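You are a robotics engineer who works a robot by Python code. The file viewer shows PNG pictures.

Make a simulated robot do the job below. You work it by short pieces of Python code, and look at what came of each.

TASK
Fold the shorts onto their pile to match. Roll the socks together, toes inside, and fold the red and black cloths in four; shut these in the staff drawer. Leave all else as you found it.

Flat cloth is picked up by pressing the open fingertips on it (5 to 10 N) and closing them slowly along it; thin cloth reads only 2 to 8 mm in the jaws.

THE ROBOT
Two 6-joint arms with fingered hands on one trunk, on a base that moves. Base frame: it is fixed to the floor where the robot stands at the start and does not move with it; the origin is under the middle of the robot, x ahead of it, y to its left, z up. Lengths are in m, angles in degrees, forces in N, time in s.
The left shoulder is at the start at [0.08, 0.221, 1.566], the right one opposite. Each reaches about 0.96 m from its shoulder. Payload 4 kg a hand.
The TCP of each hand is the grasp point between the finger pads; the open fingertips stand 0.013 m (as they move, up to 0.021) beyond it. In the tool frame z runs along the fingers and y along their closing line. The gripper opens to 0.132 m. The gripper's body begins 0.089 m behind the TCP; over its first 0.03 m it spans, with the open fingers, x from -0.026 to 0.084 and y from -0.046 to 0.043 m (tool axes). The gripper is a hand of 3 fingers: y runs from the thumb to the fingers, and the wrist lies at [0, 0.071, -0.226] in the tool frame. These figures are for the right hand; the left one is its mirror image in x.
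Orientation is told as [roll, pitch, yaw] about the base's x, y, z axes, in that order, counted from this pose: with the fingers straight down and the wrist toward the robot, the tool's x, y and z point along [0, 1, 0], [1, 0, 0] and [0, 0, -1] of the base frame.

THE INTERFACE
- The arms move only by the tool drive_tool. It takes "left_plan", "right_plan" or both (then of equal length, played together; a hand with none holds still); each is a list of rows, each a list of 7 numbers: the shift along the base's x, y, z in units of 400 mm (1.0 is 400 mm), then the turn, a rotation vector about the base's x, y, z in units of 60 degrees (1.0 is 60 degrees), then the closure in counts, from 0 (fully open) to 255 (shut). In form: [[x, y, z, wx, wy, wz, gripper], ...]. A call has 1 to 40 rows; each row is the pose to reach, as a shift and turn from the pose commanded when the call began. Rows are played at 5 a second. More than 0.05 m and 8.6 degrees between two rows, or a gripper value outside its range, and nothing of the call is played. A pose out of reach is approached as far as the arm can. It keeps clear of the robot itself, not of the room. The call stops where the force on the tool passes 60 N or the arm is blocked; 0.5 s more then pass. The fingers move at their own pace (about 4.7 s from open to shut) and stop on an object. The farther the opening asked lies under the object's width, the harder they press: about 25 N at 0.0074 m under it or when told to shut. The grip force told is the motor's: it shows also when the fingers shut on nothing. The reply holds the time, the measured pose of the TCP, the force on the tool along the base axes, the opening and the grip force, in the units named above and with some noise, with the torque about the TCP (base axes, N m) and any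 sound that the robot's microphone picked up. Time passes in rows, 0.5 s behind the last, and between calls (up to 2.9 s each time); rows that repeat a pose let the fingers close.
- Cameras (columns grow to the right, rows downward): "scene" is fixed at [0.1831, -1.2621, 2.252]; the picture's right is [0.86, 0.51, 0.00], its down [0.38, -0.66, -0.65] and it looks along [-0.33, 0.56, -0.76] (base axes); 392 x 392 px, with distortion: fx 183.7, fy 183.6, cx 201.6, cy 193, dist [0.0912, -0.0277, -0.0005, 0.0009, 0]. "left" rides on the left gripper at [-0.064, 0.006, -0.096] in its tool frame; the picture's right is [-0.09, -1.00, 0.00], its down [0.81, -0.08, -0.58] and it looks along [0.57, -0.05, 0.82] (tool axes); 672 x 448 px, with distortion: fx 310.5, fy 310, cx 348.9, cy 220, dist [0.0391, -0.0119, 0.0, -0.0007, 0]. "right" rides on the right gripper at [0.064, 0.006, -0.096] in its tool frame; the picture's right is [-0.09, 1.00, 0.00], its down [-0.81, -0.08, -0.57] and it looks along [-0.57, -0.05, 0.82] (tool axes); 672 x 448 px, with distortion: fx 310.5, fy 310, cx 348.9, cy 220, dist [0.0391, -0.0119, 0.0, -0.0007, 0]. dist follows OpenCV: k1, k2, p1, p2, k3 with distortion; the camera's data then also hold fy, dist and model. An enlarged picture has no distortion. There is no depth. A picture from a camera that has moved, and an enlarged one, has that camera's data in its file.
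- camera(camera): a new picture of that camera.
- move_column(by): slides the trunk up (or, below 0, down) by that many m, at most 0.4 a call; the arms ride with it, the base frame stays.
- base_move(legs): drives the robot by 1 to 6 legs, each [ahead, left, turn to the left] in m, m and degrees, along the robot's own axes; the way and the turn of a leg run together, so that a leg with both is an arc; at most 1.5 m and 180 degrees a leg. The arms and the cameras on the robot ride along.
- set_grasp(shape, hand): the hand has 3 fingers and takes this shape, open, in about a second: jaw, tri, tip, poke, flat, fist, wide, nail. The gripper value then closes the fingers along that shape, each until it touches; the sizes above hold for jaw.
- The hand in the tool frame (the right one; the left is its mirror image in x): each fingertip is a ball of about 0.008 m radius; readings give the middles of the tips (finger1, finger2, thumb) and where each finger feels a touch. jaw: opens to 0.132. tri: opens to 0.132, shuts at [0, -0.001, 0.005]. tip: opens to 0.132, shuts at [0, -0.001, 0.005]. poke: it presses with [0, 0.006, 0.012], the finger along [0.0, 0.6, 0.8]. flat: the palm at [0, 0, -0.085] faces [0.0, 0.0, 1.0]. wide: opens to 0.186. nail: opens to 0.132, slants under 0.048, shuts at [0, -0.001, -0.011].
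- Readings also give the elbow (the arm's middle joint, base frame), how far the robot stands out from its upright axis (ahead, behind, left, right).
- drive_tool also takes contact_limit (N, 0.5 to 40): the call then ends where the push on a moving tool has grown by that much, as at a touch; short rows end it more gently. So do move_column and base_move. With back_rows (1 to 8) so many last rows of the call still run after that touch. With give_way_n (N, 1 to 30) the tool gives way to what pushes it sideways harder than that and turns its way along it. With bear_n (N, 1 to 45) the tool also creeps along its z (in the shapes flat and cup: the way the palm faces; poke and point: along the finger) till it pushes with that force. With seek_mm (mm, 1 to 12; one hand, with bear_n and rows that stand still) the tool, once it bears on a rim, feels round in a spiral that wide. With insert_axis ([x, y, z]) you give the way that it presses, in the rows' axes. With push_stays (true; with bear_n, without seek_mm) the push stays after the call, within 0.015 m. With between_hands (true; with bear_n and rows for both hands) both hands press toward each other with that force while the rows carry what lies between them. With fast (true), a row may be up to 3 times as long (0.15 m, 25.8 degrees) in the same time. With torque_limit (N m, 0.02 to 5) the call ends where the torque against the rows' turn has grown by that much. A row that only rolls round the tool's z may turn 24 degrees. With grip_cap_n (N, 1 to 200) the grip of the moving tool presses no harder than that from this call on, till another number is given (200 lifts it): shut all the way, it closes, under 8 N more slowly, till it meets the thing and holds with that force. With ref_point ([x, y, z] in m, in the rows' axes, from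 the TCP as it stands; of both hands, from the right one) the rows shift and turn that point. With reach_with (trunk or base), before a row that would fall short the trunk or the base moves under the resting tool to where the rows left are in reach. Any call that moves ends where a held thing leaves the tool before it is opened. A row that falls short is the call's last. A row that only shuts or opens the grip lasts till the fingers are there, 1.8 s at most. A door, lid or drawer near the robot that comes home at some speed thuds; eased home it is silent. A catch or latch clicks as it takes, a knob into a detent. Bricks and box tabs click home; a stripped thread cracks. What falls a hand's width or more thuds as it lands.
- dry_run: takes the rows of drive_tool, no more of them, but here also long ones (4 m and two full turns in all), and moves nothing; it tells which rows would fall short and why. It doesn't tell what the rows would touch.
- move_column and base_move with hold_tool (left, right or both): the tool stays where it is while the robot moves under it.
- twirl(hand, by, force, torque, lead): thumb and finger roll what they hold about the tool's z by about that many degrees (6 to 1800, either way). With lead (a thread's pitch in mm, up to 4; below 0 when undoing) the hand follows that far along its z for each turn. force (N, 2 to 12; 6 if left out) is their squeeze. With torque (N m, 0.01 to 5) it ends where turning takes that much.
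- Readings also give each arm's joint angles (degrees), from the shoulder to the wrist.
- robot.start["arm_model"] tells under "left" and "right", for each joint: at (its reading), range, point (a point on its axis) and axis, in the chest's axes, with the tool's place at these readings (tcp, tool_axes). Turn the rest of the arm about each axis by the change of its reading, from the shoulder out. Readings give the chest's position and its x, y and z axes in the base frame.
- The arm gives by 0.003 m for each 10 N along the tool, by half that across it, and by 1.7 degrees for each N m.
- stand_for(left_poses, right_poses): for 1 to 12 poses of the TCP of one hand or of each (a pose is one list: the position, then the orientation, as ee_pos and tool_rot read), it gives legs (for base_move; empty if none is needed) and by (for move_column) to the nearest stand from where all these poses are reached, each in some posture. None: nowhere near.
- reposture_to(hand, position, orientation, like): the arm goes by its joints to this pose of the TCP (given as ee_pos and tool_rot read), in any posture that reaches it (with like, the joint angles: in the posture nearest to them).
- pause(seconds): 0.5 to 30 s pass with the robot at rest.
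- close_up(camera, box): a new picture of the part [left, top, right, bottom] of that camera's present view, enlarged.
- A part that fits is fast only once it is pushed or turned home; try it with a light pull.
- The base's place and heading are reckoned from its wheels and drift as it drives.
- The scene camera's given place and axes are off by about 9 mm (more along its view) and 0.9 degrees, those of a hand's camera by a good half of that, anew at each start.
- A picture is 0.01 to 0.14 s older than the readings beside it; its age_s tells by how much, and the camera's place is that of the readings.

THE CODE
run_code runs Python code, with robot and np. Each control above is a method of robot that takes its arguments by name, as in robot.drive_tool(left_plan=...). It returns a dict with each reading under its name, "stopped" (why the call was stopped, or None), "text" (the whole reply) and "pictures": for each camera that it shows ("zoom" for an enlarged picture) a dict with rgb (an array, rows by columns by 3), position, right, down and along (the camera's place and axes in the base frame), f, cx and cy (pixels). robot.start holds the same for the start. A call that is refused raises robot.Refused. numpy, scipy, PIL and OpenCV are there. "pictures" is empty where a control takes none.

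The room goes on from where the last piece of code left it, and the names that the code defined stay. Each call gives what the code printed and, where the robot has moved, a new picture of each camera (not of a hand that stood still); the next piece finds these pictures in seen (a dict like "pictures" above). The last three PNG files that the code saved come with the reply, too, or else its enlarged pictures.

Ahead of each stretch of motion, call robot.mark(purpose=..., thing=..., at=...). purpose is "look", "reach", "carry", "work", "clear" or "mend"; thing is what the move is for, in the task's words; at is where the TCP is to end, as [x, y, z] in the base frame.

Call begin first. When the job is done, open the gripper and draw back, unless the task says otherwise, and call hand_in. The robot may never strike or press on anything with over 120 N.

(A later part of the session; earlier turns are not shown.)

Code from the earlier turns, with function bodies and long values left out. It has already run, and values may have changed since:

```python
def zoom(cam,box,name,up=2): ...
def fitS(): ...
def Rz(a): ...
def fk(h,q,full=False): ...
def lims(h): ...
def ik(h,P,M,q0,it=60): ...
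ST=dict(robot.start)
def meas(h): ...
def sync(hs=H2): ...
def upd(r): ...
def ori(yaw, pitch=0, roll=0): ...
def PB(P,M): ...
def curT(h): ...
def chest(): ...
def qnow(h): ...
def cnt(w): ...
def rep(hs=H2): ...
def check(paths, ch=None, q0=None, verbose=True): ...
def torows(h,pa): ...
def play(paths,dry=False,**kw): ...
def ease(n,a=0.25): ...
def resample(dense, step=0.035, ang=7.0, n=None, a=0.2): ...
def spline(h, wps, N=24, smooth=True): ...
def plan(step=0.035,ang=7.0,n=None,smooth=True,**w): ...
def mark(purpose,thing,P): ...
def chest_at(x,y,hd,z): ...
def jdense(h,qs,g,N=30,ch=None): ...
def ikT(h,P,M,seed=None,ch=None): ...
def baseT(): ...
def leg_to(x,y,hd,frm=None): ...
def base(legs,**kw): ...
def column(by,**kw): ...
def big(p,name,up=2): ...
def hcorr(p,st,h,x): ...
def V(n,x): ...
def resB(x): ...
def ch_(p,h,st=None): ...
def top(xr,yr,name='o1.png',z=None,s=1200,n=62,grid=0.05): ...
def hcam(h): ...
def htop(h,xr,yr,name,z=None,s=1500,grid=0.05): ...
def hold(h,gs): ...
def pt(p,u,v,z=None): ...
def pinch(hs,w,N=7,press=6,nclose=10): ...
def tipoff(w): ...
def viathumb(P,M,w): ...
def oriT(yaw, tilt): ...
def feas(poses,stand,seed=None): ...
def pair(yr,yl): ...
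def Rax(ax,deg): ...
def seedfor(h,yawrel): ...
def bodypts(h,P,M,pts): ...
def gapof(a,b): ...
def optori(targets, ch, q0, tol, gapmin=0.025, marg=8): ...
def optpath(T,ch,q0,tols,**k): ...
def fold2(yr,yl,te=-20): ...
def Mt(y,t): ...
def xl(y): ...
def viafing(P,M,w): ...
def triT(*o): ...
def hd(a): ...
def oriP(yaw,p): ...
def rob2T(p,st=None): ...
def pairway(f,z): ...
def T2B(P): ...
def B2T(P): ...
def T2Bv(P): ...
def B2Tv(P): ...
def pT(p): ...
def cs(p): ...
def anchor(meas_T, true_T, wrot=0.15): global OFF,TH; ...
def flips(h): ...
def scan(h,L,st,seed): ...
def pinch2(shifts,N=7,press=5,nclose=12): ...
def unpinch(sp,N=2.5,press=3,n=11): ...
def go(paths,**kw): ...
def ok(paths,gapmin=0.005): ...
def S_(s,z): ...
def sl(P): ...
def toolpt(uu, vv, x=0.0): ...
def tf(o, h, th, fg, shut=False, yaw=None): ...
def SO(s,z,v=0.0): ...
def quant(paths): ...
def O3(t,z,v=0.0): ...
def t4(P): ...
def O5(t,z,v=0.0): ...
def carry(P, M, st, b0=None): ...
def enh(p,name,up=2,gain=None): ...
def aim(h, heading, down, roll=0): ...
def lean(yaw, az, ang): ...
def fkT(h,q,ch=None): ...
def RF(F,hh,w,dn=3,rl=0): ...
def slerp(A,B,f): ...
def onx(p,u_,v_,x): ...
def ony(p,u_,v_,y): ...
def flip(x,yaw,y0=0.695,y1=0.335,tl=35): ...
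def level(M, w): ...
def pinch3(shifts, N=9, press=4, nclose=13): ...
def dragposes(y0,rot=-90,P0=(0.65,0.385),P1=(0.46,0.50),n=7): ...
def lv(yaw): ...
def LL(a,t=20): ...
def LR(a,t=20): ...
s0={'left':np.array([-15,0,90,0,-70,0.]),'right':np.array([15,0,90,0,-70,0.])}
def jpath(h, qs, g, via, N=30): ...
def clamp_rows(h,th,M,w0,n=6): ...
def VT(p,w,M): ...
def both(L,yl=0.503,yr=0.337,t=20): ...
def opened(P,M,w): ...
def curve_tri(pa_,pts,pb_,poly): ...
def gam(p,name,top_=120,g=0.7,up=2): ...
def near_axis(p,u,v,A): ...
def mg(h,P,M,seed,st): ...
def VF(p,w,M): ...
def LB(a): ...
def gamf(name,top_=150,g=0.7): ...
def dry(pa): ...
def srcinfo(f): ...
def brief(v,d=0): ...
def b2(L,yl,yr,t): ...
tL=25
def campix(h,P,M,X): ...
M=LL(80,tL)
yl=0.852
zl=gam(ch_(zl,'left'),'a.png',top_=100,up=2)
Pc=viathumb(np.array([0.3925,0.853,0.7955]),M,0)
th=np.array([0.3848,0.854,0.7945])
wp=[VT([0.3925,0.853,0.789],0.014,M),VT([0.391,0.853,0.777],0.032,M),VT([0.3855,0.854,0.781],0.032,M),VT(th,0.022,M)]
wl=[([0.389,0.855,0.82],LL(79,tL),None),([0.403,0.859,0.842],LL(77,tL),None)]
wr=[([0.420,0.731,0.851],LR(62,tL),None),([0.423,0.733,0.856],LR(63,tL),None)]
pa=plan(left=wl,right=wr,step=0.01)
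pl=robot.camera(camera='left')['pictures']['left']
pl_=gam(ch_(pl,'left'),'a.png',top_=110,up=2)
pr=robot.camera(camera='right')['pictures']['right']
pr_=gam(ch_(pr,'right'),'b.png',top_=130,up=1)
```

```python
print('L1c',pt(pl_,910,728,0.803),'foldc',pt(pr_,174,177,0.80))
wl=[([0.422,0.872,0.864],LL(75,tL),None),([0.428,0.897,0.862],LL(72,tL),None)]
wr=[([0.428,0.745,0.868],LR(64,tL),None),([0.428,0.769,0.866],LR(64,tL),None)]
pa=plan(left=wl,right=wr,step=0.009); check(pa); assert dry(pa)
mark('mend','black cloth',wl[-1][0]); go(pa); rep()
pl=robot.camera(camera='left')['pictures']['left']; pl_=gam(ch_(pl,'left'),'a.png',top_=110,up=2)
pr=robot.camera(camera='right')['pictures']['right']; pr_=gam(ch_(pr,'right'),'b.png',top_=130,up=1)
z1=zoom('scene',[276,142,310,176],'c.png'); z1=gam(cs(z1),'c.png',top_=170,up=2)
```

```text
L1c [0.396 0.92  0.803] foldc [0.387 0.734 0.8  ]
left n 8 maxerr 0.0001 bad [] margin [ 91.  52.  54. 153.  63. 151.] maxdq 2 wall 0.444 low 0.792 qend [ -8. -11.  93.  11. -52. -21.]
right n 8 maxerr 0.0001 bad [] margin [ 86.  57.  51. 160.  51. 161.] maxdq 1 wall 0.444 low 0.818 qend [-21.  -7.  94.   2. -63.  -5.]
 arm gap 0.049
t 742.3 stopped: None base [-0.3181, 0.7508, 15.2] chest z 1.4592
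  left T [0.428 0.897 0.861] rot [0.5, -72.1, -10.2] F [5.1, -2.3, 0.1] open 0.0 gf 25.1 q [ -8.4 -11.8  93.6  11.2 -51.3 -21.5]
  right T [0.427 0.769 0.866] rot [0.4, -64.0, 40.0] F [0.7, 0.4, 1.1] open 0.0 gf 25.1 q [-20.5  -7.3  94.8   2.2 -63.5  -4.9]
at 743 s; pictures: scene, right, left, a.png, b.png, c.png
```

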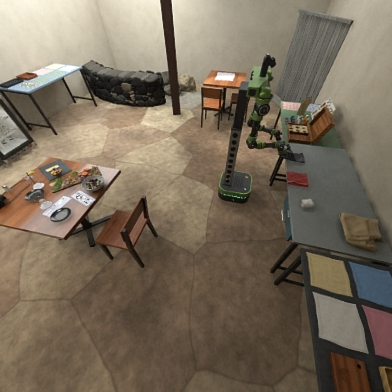

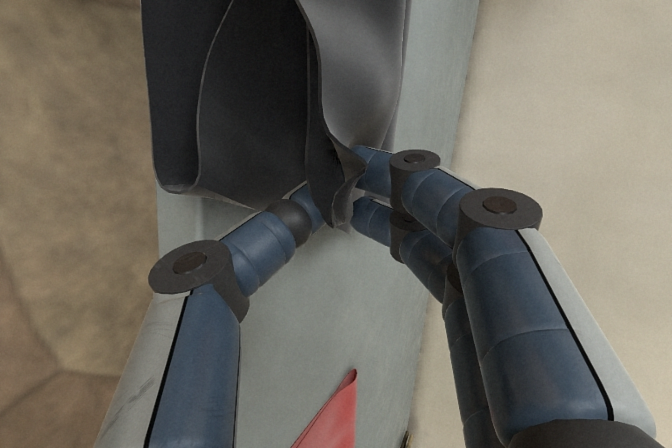

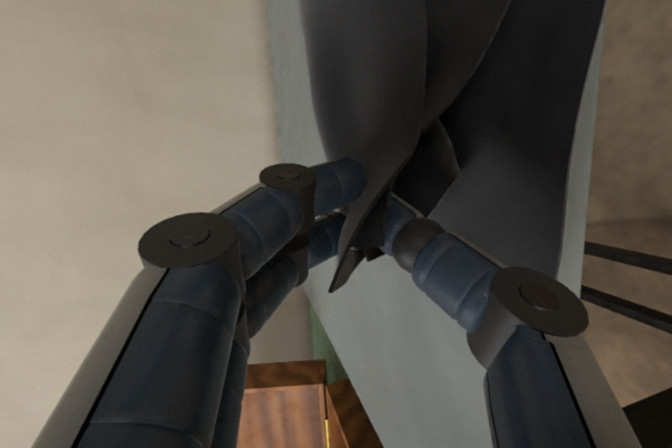

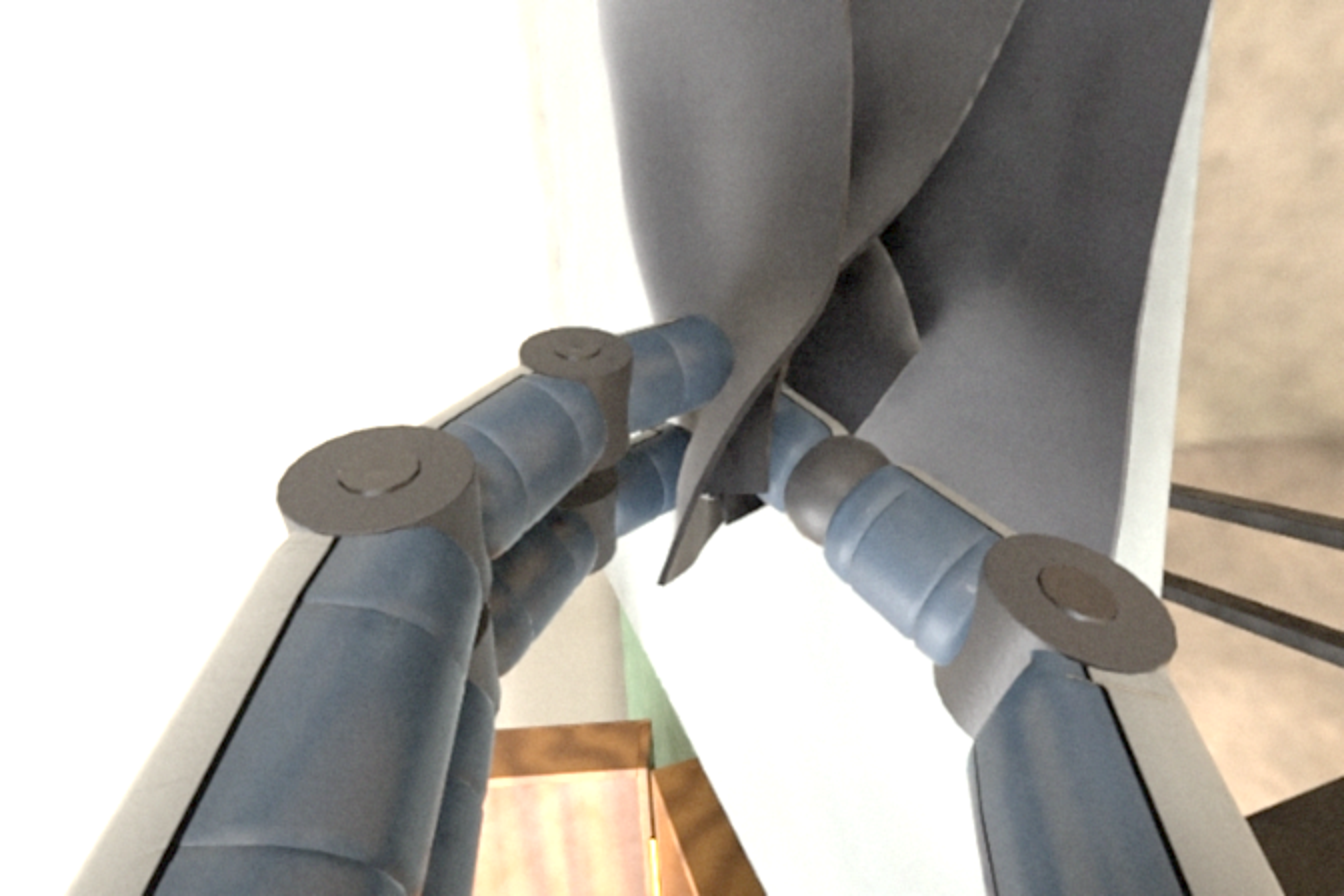

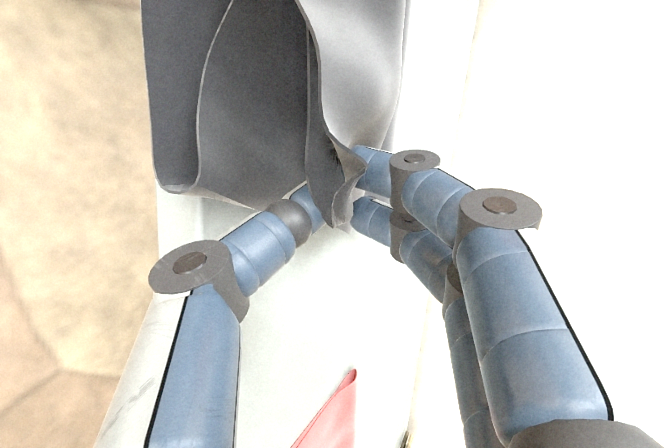

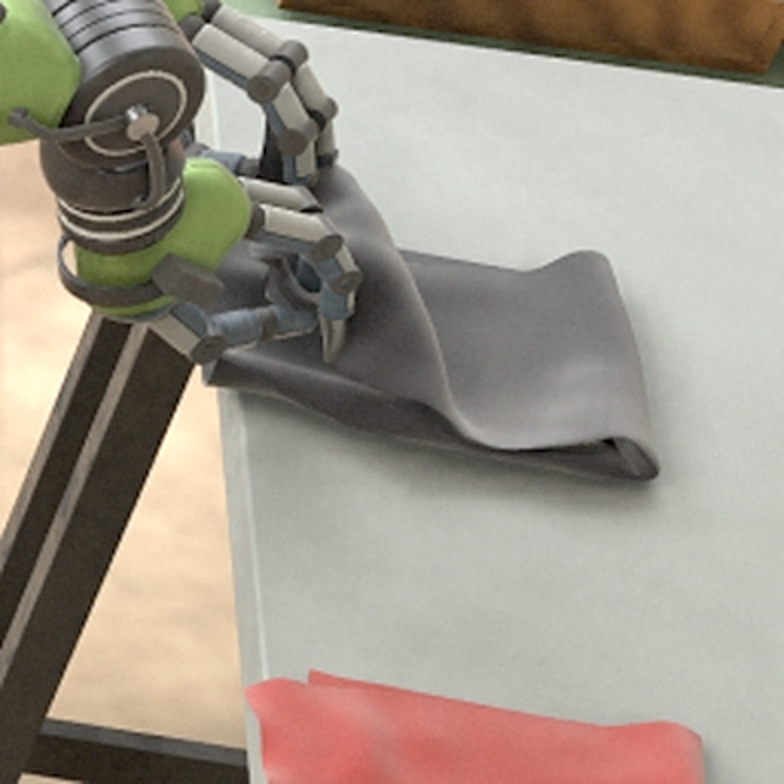

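```python
Pl,Ml=curT('left')
for X in ([0.396,0.92,0.803],[0.396,0.935,0.803],[0.396,0.95,0.803],[0.43,0.92,0.803],[0.43,0.935,0.803],[0.47,0.918,0.803],[0.47,0.935,0.803],[0.52,0.915,0.803],[0.52,0.93,0.803]):
    u,v=campix('left',Pl,Ml,X); print(X,2*u,2*v)
print([pt(pl_,u,v,0.803) for u,v in [(1115,555),(1140,320),(1205,10),(918,345),(860,430)]])
print([pt(pr_,u,v,0.803) for u,v in [(160,187),(142,5),(250,205)]])
print([pt(z1,u,v,z) for u,v,z in [(208,385,0.803),(400,440,0.803),(658,472,0.806),(605,255,0.825)]])
```

```text
[0.396, 0.92, 0.803] 1088 550
[0.396, 0.935, 0.803] 1080 630
[0.396, 0.95, 0.803] 1076 704
[0.43, 0.92, 0.803] 950 498
[0.43, 0.935, 0.803] 948 562
[0.47, 0.918, 0.803] 852 454
[0.47, 0.935, 0.803] 852 512
[0.52, 0.915, 0.803] 776 420
[0.52, 0.93, 0.803] 776 460
[array([0.397, 0.919, 0.803]), array([0.397, 0.881, 0.803]), array([0.392, 0.842, 0.803]), array([0.448, 0.886, 0.803]), array([0.471, 0.91 , 0.803])]
[array([0.392, 0.765, 0.803]), array([0.389, 0.824, 0.803]), array([0.438, 0.753, 0.803])]
[array([0.399, 0.772, 0.803]), array([0.496, 0.748, 0.803]), array([0.624, 0.75 , 0.806]), array([0.607, 0.911, 0.825])]
at 743 s; pictures: none, as the robot has not moved
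```

```python
wl=[([0.414,0.899,0.84],LL(72,tL),None),([0.403,0.899,0.822],LL(72,tL),None)]
wr=[([0.419,0.771,0.851],LR(64,tL),None),([0.411,0.771,0.839],LR(64,tL),None)]
pa=plan(left=wl,right=wr,step=0.009); check(pa); assert dry(pa)
mark('mend','black cloth',wl[-1][0]); go(pa); rep()
pl=robot.camera(camera='left')['pictures']['left']; pl_=gam(ch_(pl,'left'),'a.png',top_=110,up=2)
pr=robot.camera(camera='right')['pictures']['right']; pr_=gam(ch_(pr,'right'),'b.png',top_=130,up=1)
z1=zoom('scene',[276,142,310,176],'c.png'); z1=gam(cs(z1),'c.png',top_=170,up=2)
```

```text
left n 7 maxerr 0.0001 bad [] margin [ 98.  53.  54. 152.  64. 149.] maxdq 1 wall 0.442 low 0.773 qend [ -9. -13.  88.  12. -44. -23.]
right n 7 maxerr 0.0000 bad [] margin [ 85.  58.  53. 162.  52. 167.] maxdq 1 wall 0.443 low 0.798 qend [-22.  -8.  91.   1. -59.  -3.]
 arm gap 0.049
t 747.6 stopped: None base [-0.3181, 0.7508, 15.2] chest z 1.4592
  left T [0.404 0.899 0.822] rot [0.5, -72.1, -10.1] F [4.3, -2.1, 0.3] open 0.0 gf 24.8 q [ -8.8 -13.5  88.1  12.2 -44.2 -22.9]
  right T [0.41  0.771 0.839] rot [0.5, -64.0, 40.0] F [0.8, 0.5, 0.3] open 0.0 gf 25.0 q [-22.   -8.8  91.6   1.6 -58.8  -3.5]
at 748 s; pictures: scene, right, left, a.png, b.png, c.png
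```

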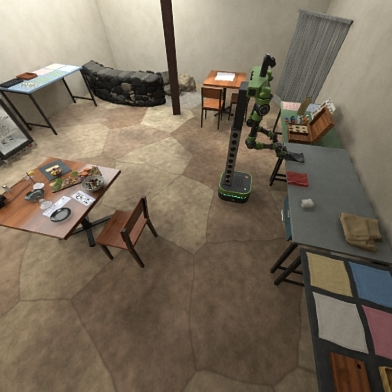

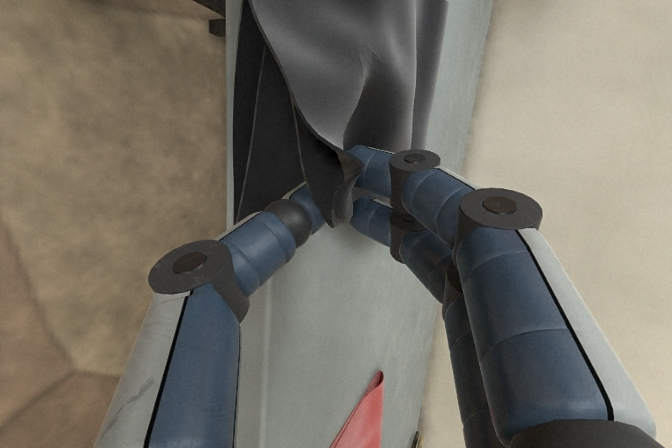

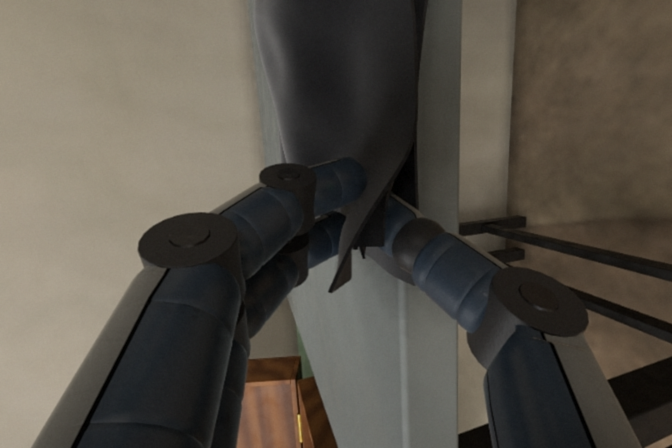

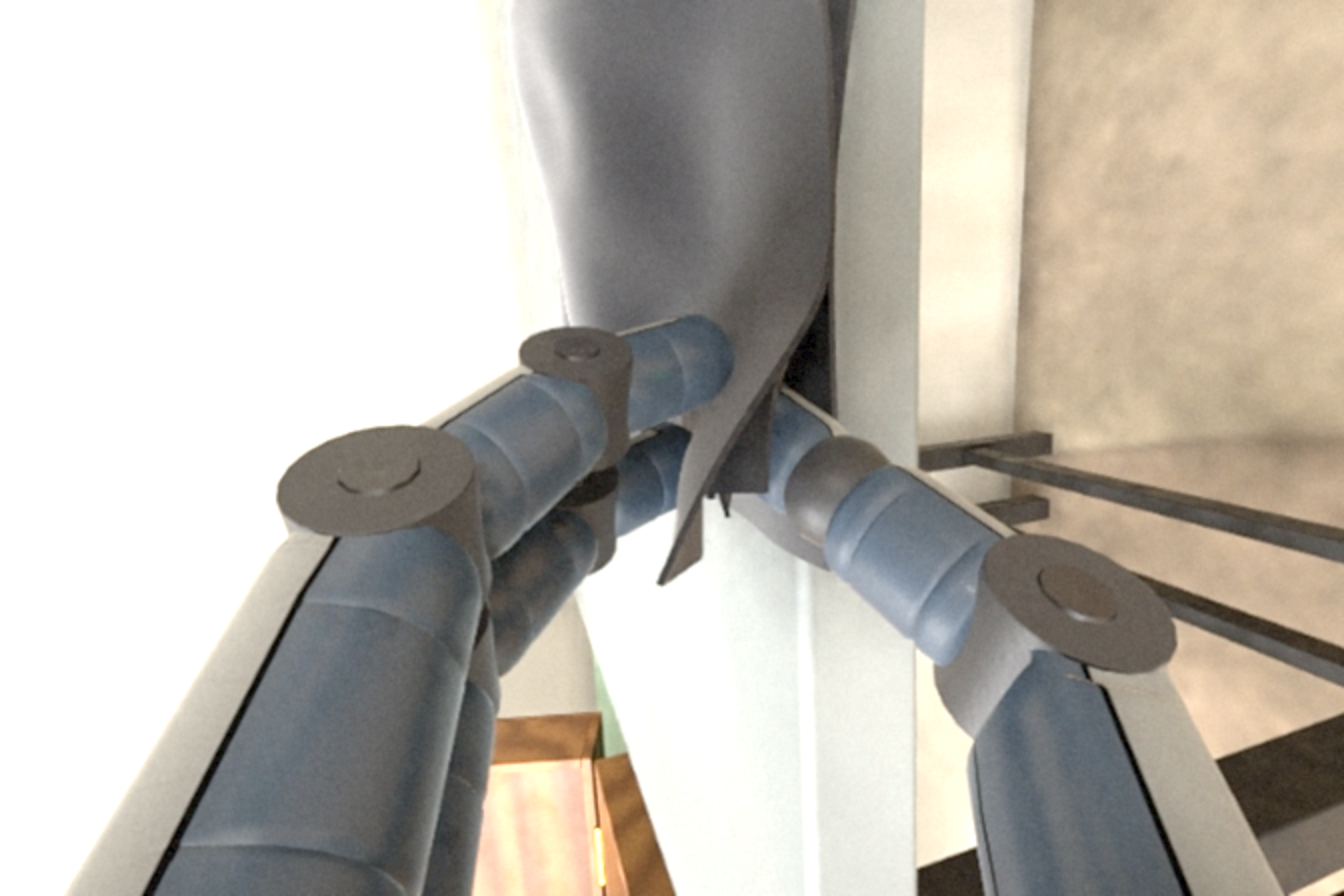

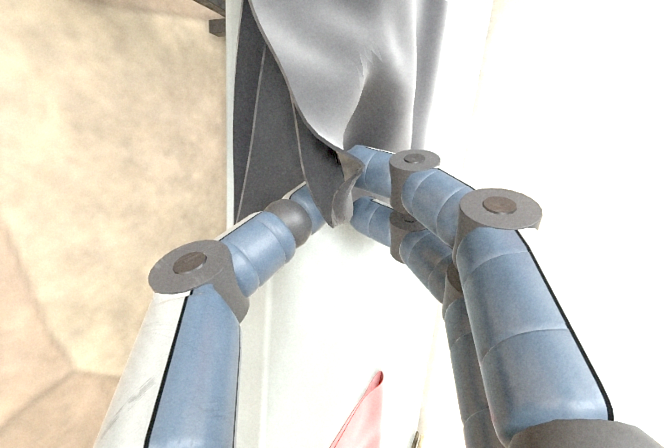

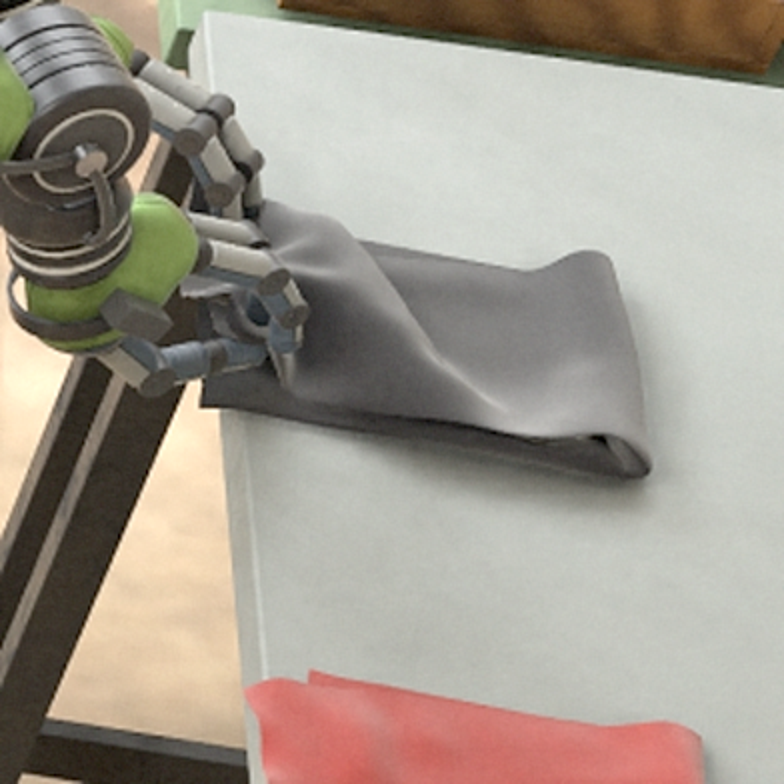

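```python
print('L1c',pt(pl_,828,568,0.802),pt(pl_,735,510,0.803),'foldc',pt(z1,202,406,0.803))
Ml=LL(72,tL); Mr=LR(64,tL)
PL0=np.array([0.408,0.903,0.820]); PR0=np.array([0.414,0.7745,0.832])
pa=plan(left=[(PL0,Ml,None)],right=[(PR0,Mr,None)],step=0.005); go(pa)
tl=PL0+Ml@np.array([0,-0.0085,0.004]); tr=PR0+Mr@np.array([0,-0.0085,0.004])
wl=[VT(tl,0.014,Ml),VT(tl+[-0.001,0,-0.001],0.03,Ml),VT(tl+[-0.016,0.006,-0.012],0.046,Ml),VT(tl+[-0.04,0.016,-0.03],0.06,Ml),VT(tl+[-0.085,0.03,-0.025],0.07,Ml)]
wr=[VT(tr,0.014,Mr),VT(tr+[-0.001,0,-0.001],0.03,Mr),VT(tr+[-0.018,-0.008,-0.009],0.044,Mr),VT(tr+[-0.044,-0.02,-0.025],0.056,Mr),VT(tr+[-0.09,-0.04,-0.025],0.07,Mr)]
pa=quant(plan(left=wl,right=wr,step=0.009)); check(pa); print(dry(pa))
mark('clear','black cloth',wl[-1][0]); go(pa); rep()
pl=robot.camera(camera='left')['pictures']['left']; pl_=gam(ch_(pl,'left'),'a.png',top_=130,up=2)
pr=robot.camera(camera='right')['pictures']['right']; pr_=gam(ch_(pr,'right'),'b.png',top_=130,up=2)
z1=zoom('scene',[276,142,310,176],'c.png'); z1=gam(cs(z1),'c.png',top_=170,up=2)
```

```text
L1c [0.398 0.926 0.802] [0.443 0.928 0.803] foldc [0.396 0.752 0.803]
left n 14 maxerr 0.0001 bad [] margin [ 99.  42.  50. 148.  69. 141.] maxdq 1 wall 0.427 low 0.769 qend [ -3. -24.  97.  16. -44. -31.]
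right n 14 maxerr 0.0001 bad [] margin [ 85.  46.  46. 162.  55. 168.] maxdq 1 wall 0.434 low 0.791 qend [-22. -20. 101.   2. -57.  -4.]
 arm gap 0.049
True
t 751.9 stopped: None base [-0.3181, 0.7508, 15.2] chest z 1.4592
  left T [0.333 0.929 0.827] rot [0.7, -72.1, -10.3] F [4.4, -1.2, 0.0] open 0.0697 gf 0.0 q [ -3.3 -24.2  97.   16.3 -43.7 -30.8]
  right T [0.336 0.741 0.839] rot [0.5, -63.9, 40.0] F [1.1, 0.3, -0.1] open 0.0692 gf 0.0 q [-21.9 -20.5 101.1   1.7 -56.7  -3.6]
at 752 s; pictures: scene, right, left, a.png, b.png, c.png
```

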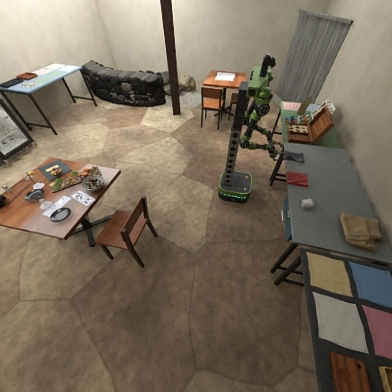

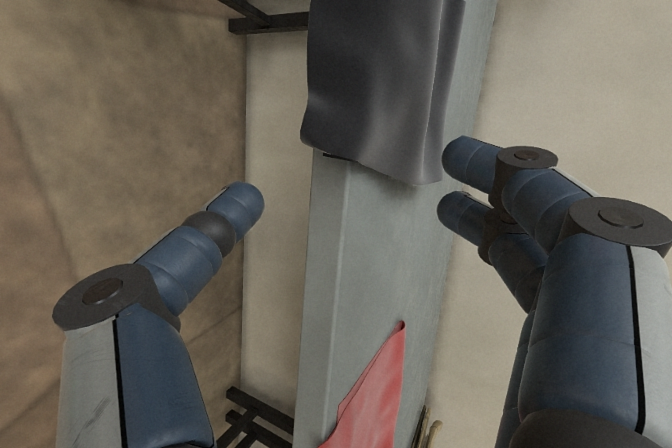

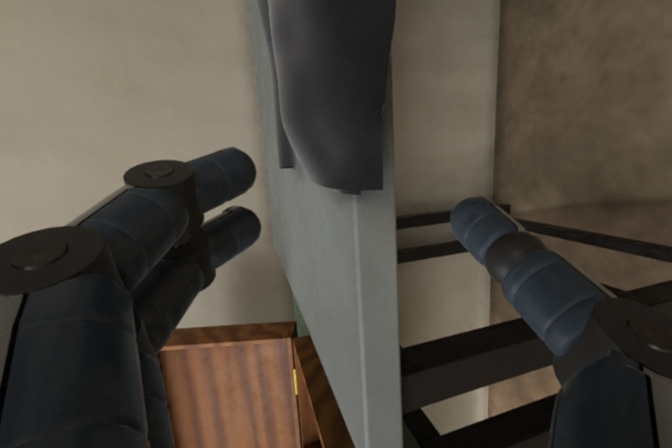

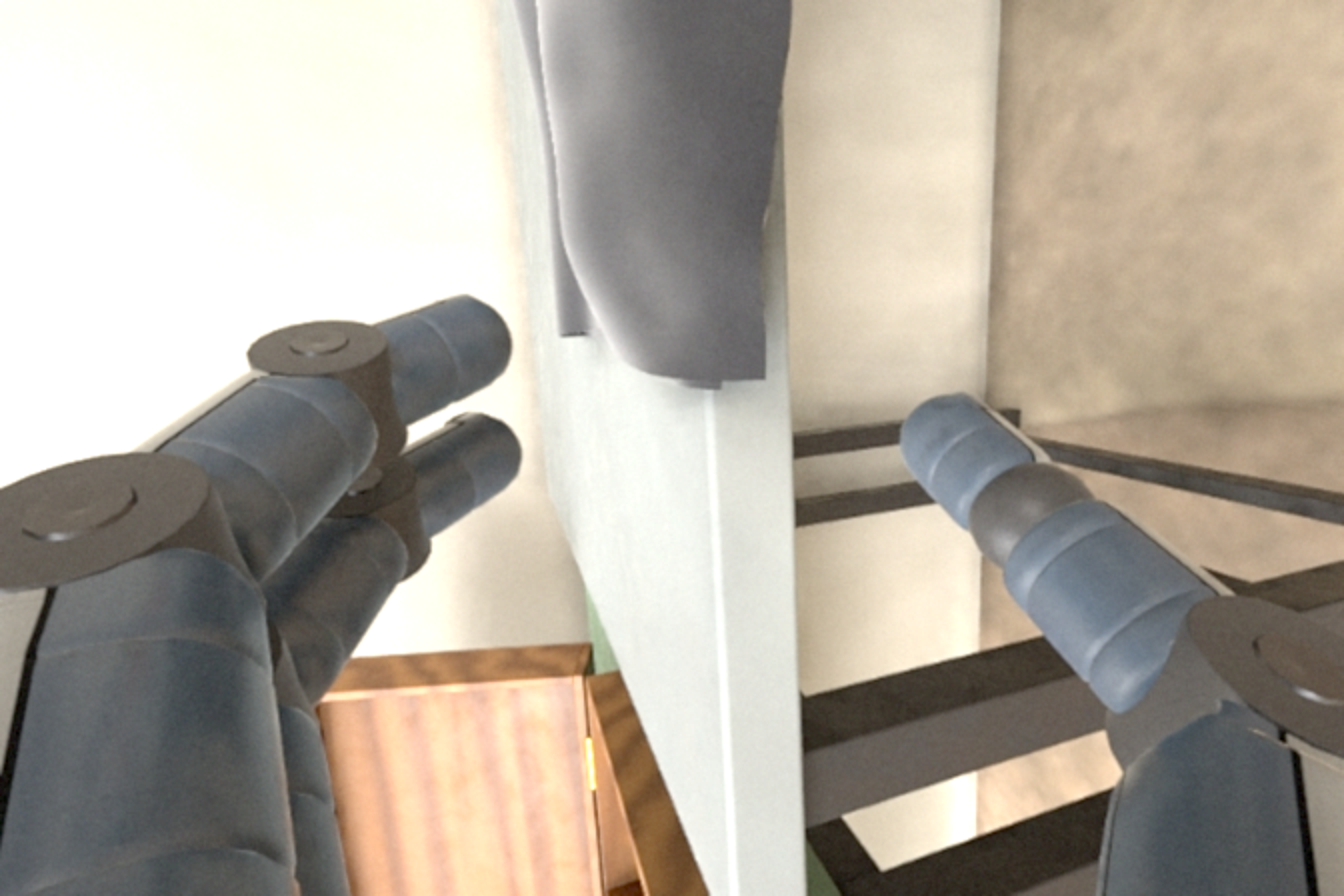

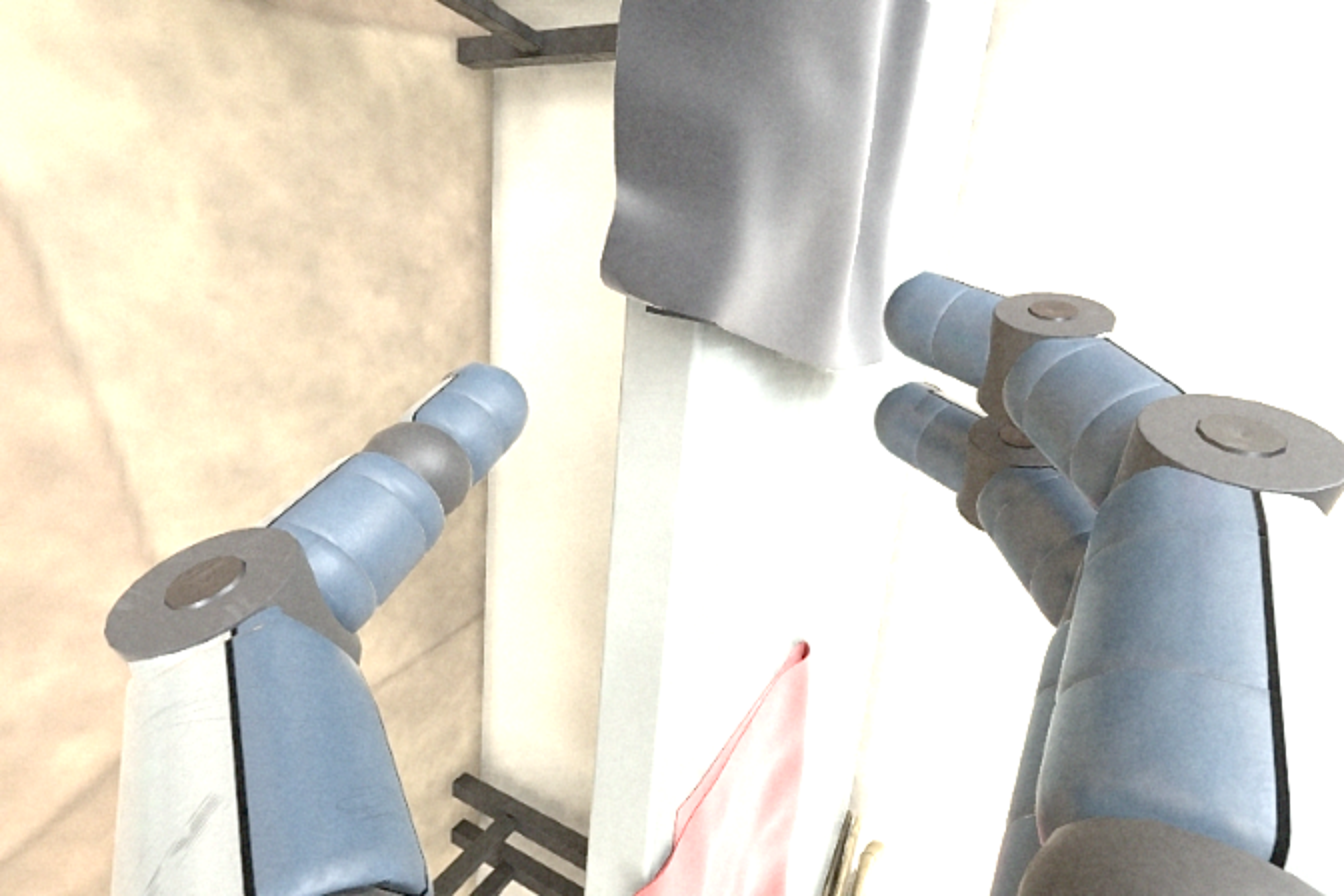

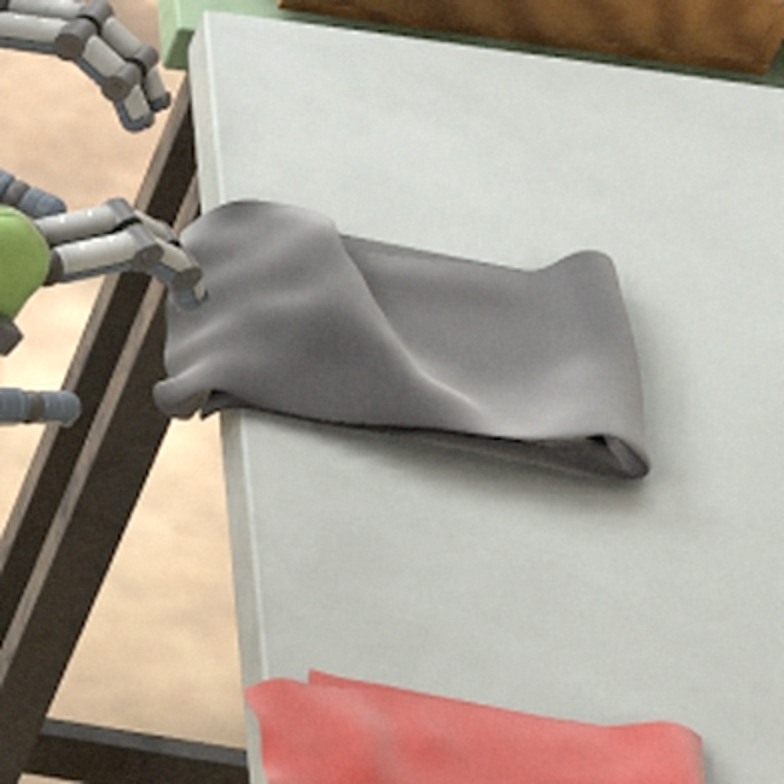

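```python
print('L4c',[onx(pl_,765,378,x) for x in (0.38,0.39,0.40)],'L1c',[onx(pl_,720,388,x) for x in (0.39,0.398,0.405)])
print('topfold',triT((pr_,603,278),(z1,160,405)),'botfold',triT((pr_,648,312),(z1,202,419)))
print('hem',[onx(pr_,617,100,x) for x in (0.37,0.38,0.39)])
top((0.33,0.68),(0.68,1.0),'a.png',s=2000,z=0.81); gamf('a.png')
zl=zoom('left',[330,60,420,220],'b.png'); zl=gam(ch_(zl,'left'),'b.png',top_=90,up=1)
```

```text
L4c [array([0.38 , 0.925, 0.796]), array([0.39 , 0.927, 0.791]), array([0.4  , 0.928, 0.787])] L1c [array([0.39 , 0.928, 0.805]), array([0.398, 0.929, 0.802]), array([0.405, 0.93 , 0.799])]
topfold (array([0.377, 0.763, 0.789]), [0.0033, 0.0033]) botfold (array([0.398, 0.754, 0.79 ]), [0.0027, 0.0027])
hem [array([0.37 , 0.805, 0.791]), array([0.38 , 0.808, 0.784]), array([0.39 , 0.811, 0.777])]
at 752 s; pictures: a.png, b.png
```

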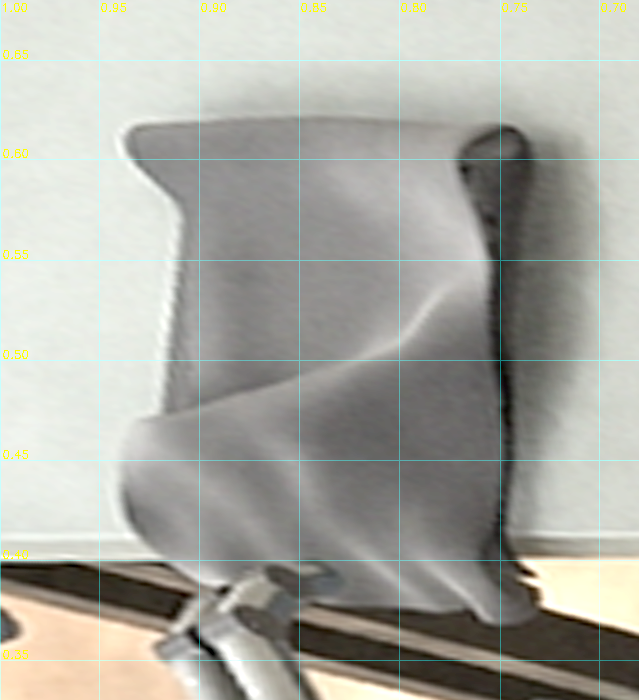

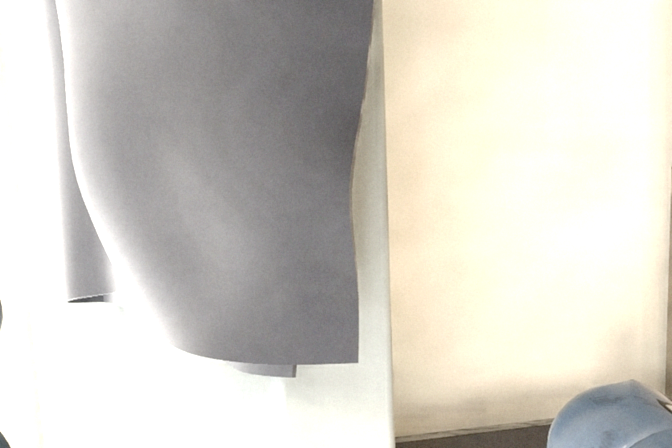

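```python
ps_=cs(robot.camera(camera='scene')['pictures']['scene']); ps_['up']=1
for u,v in [(150,252),(118,290),(140,225),(176,114),(215,128),(272,272)]:
    print((u,v),pt(ps_,u,v,0.0))
for chz in (1.46,1.38,1.30):
  for bx in (-0.22,-0.28,-0.34):
    for a in (60,70):
        st=(bx,0.19,0,chz)
        L=[([x,-0.03,0.7035],LR(a,0)) for x in (0.385,0.3,0.2,0.1,0.03)]
        print(chz,bx,a,scan('right',L,st,s0['right']), mg('right',*L[0],s0['right'],st)[1], mg('right',*L[3],s0['right'],st)[1])
z1=zoom('scene',[268,190,318,240],'c.png'); z1=gam(cs(z1),'c.png',top_=170,up=2)
```

```text
(150, 252) [-1.014 -0.448  0.   ]
(118, 290) [-1.167 -0.915  0.   ]
(140, 225) [-1.314 -0.119  0.   ]
(176, 114) [-1.891  3.115  0.   ]
(215, 128) [-0.797  2.702  0.   ]
(272, 272) [ 0.466 -0.323  0.   ]
1.46 -0.22 60 [44, 61, 47, 34, 27] [ -0.  10.  46.  -0. -36.   0.] [ -1. -31.  83.  -1. -32.   1.]
1.46 -0.22 70 [36, 55, 47, 35, 28] [ -0.  10.  39.  -0. -19.   1.] [ -1. -31.  75.  -3. -15.   4.]
1.46 -0.28 60 [-2, 50, 55, 41, 33] [ -0.  29.  15.  -0. -24.   0.] [ -1. -24.  79.  -0. -36.   1.]
1.46 -0.28 70 [-14, 44, 55, 42, 34] [ -0.  23.  22.  -0. -15.   0.] [ -1. -24.  72.  -1. -19.   2.]
1.46 -0.34 60 [-48, -1061, -80, -80, -80] [ -0.  35.  10.  -0. -25.   0.] [ -0. -16.  74.  -0. -38.   1.]
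1.46 -0.34 70 [-53, 1, 52, 49, 41] [ -0.  32.  10.  -0. -13.   0.] [ -0. -16.  68.  -1. -22.   1.]
1.38 -0.22 60 [60, 54, 40, 27, 18] [ -0.   2.  73.  -0. -54.   0.] [ -1. -39. 102.  -0. -43.   1.]
1.38 -0.22 70 [65, 52, 38, 26, 18] [ -0.  -1.  69.  -0. -39.   0.] [ -1. -40.  96.  -1. -27.   2.]
1.38 -0.28 60 [57, 60, 48, 34, 25] [ -0.  12.  59.  -0. -52.   0.] [ -1. -31.  99.  -0. -48.   1.]
1.38 -0.28 70 [54, 61, 46, 33, 25] [ -0.  10.  57.  -0. -37.   0.] [ -1. -32.  94.  -1. -32.   1.]
1.38 -0.34 60 [37, 61, 57, 43, 33] [ -0.  25.  39.  -0. -45.   0.] [ -0. -23.  95.  -0. -52.   0.]
1.38 -0.34 70 [34, 60, 55, 41, 32] [ -0.  23.  37.  -0. -30.   0.] [ -0. -24.  90.  -0. -36.   1.]
1.3 -0.22 60 [46, 44, 34, 21, 11] [ -0.  -2.  90.  -0. -69.   0.] [ -1. -45. 119.  -0. -54.   1.]
1.3 -0.22 70 [58, 47, 33, 19, 10] [ -0.  -5.  89.  -0. -54.   0.] [ -1. -46. 114.  -1. -37.   2.]
1.3 -0.28 60 [48, 46, 39, 30, 19] [ -0.   8.  79.  -0. -67.   0.] [ -1. -36. 116.  -0. -60.   1.]
1.3 -0.28 70 [62, 54, 42, 27, 18] [ -0.   4.  78.  -0. -53.   0.] [ -1. -38. 111.  -0. -43.   1.]
1.3 -0.34 60 [51, 47, 46, 35, 28] [ -0.  18.  65.  -0. -63.   0.] [ -0. -27. 111.  -0. -65.   0.]
1.3 -0.34 70 [62, 61, 49, 36, 26] [ -0.  15.  65.  -0. -49.   0.] [ -0. -30. 107.  -0. -48.   1.]
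at 752 s; pictures: c.png
```

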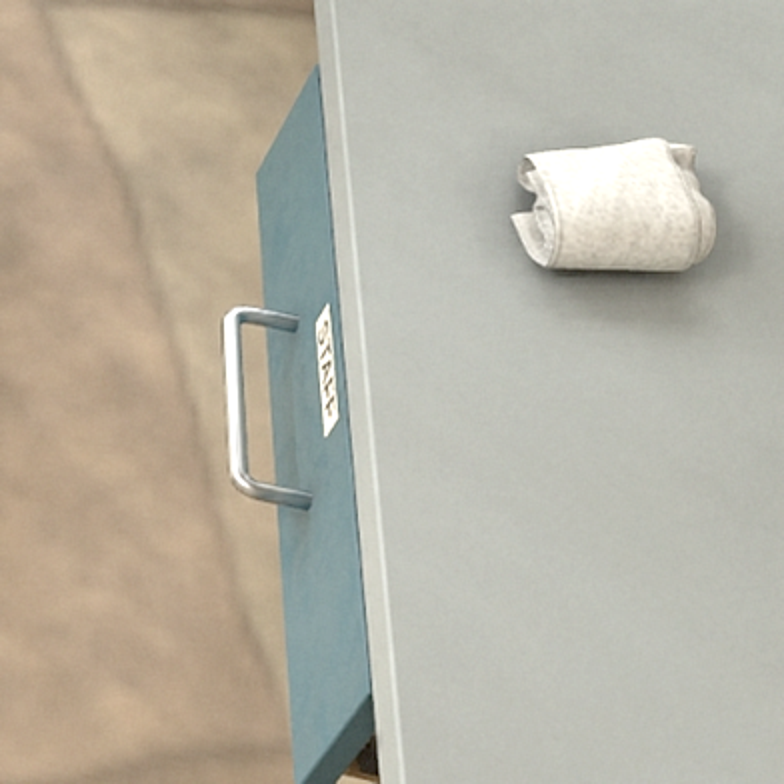

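```python
mark('reach','staff drawer',[0.31,-0.03,0.73])
base([leg_to(-0.27,0.19,0)])
column(1.38-chest()[0][2] if isinstance(chest(),tuple) else -0.08); rep()
MD=LR(68,0)
wp=[([0.25,0.03,0.745],LR(66,10),cnt(0.056)),([0.315,-0.028,0.728],MD,cnt(0.046))]
pa=quant(plan(right=wp,step=0.025)); check(pa); assert dry(pa)
go(pa); rep()
pr=robot.camera(camera='right')['pictures']['right']; pr_=gam(ch_(pr,'right'),'b.png',top_=200,up=2)
z1=zoom('scene',[266,196,302,232],'c.png'); z1=gam(cs(z1),'c.png',top_=200,up=2)
```

```text
base T [-0.275  0.185 -0.238] None
t 757.2 stopped: None base [-0.3043, 0.1154, 15.2] chest z 1.3802
  left T [0.179 0.313 0.749] rot [0.6, -72.1, -10.5] F [3.9, -1.6, 0.6] open 0.0697 gf 0.0 q [ -3.4 -24.2  97.1  16.3 -43.7 -30.7]
  right T [0.182 0.125 0.76 ] rot [0.5, -64.0, 39.7] F [0.8, 0.9, 0.8] open 0.0692 gf 0.1 q [-21.8 -20.4 101.1   1.7 -56.7  -3.7]
right n 10 maxerr 0.0000 bad [] margin [ 87.  46.  47. 161.  59. 166.] maxdq 4 wall 0.332 low 0.683 qend [ -1.  -5.  79.  -1. -47.   1.]
t 759.8 stopped: None base [-0.3043, 0.1154, 15.2] chest z 1.3801
  left T [0.179 0.313 0.748] rot [0.6, -72.0, -10.5] F [3.7, -1.5, 0.8] open 0.0697 gf 0.1 q [ -3.4 -24.2  97.   16.3 -43.7 -30.7]
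  right T [ 0.315 -0.028  0.727] rot [-0.5, -68.1, 16.0] F [0.6, 0.9, 0.9] open 0.0463 gf 0.1 q [ -1.3  -5.   80.   -0.8 -46.8   1.3]
at 760 s; pictures: scene, right, left, b.png, c.png
```

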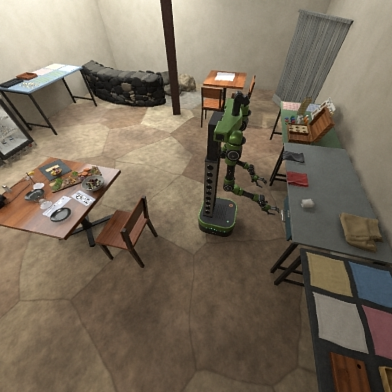

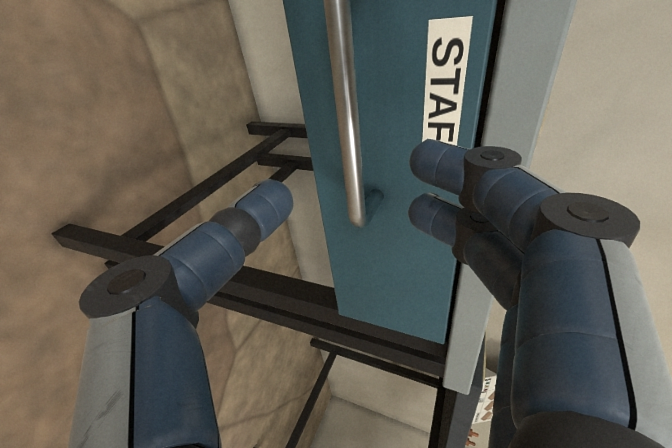

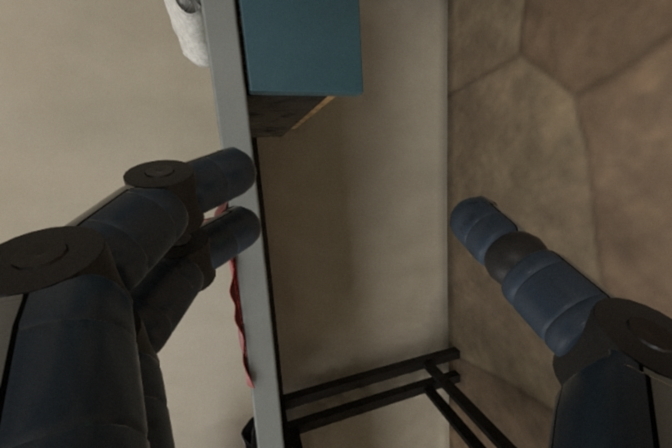

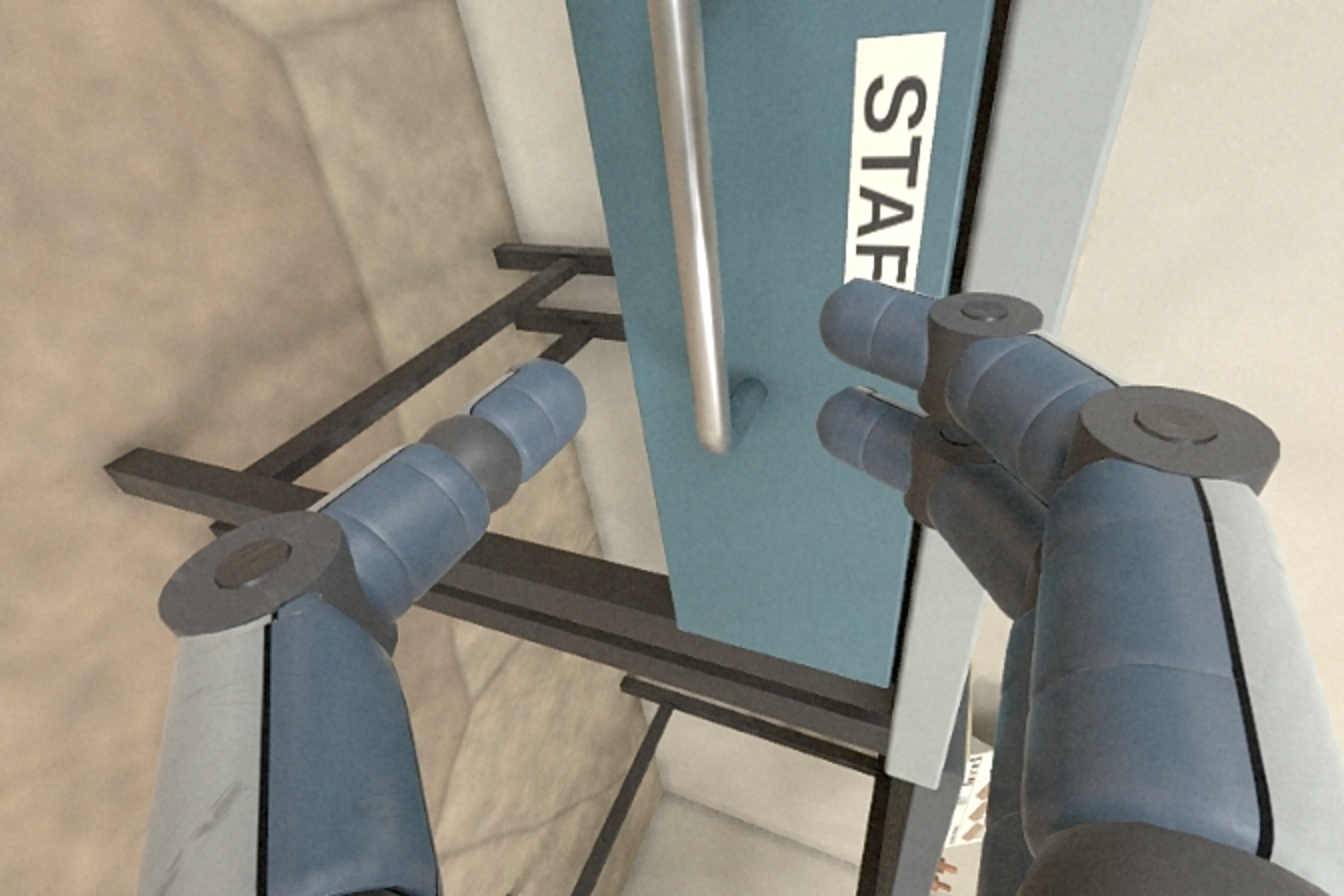

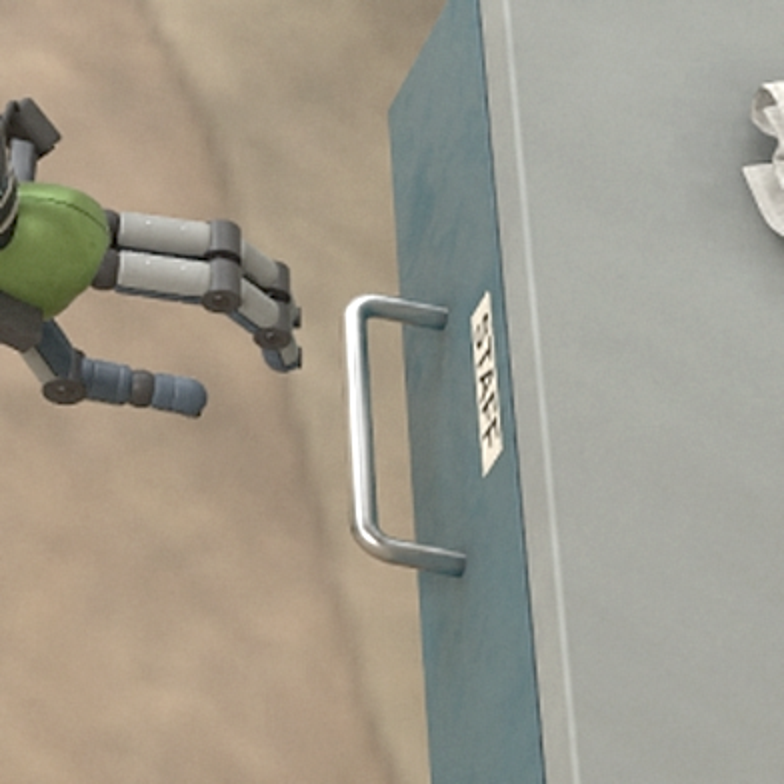

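```python
print('bar end',triT((pr_,713,440),(z1,366,540)))
print('post',triT((pr_,752,390),(z1,462,564)))
curve_tri(pr_,[(675,30),(690,190),(703,330)],z1,[(357,310),(360,400),(364,520)])
print('label',triT((pr_,944,32),(z1,488,291)),triT((pr_,857,40),(z1,470,330)))
print('front corners',onx(pr_,678,627,0.415),onx(pr_,886,686,0.415))
pl=robot.camera(camera='left')['pictures']['left']; pl_=gam(ch_(pl,'left'),'a.png',top_=160,up=2)
print(onx(pl_,724,190,0.415),onx(pl_,497,186,0.415), onx(pr_,1000,0,0.413),onx(pr_,1148,0,0.414))
```

```text
bar end (array([ 0.38 , -0.09 ,  0.698]), [0.0008, 0.0008])
post (array([ 0.42 , -0.093,  0.699]), [0.0006, 0.0006])
(675, 30) (array([0.379, 0.028, 0.7  ]), [0.0001, 0.0001])
(690, 190) (array([ 0.379, -0.007,  0.7  ]), [0.0001, 0.0001])
(703, 330) (array([ 0.378, -0.047,  0.7  ]), [0.0001, 0.0001])
label (array([0.419, 0.02 , 0.756]), [0.0008, 0.0008]) (array([0.42 , 0.018, 0.732]), [0.0033, 0.0033])
front corners [ 0.415 -0.251  0.65 ] [ 0.415 -0.252  0.763]
[0.415 0.225 0.652] [0.415 0.225 0.771] [0.413 0.026 0.768] [0.414 0.023 0.798]
at 760 s; pictures: a.png
```

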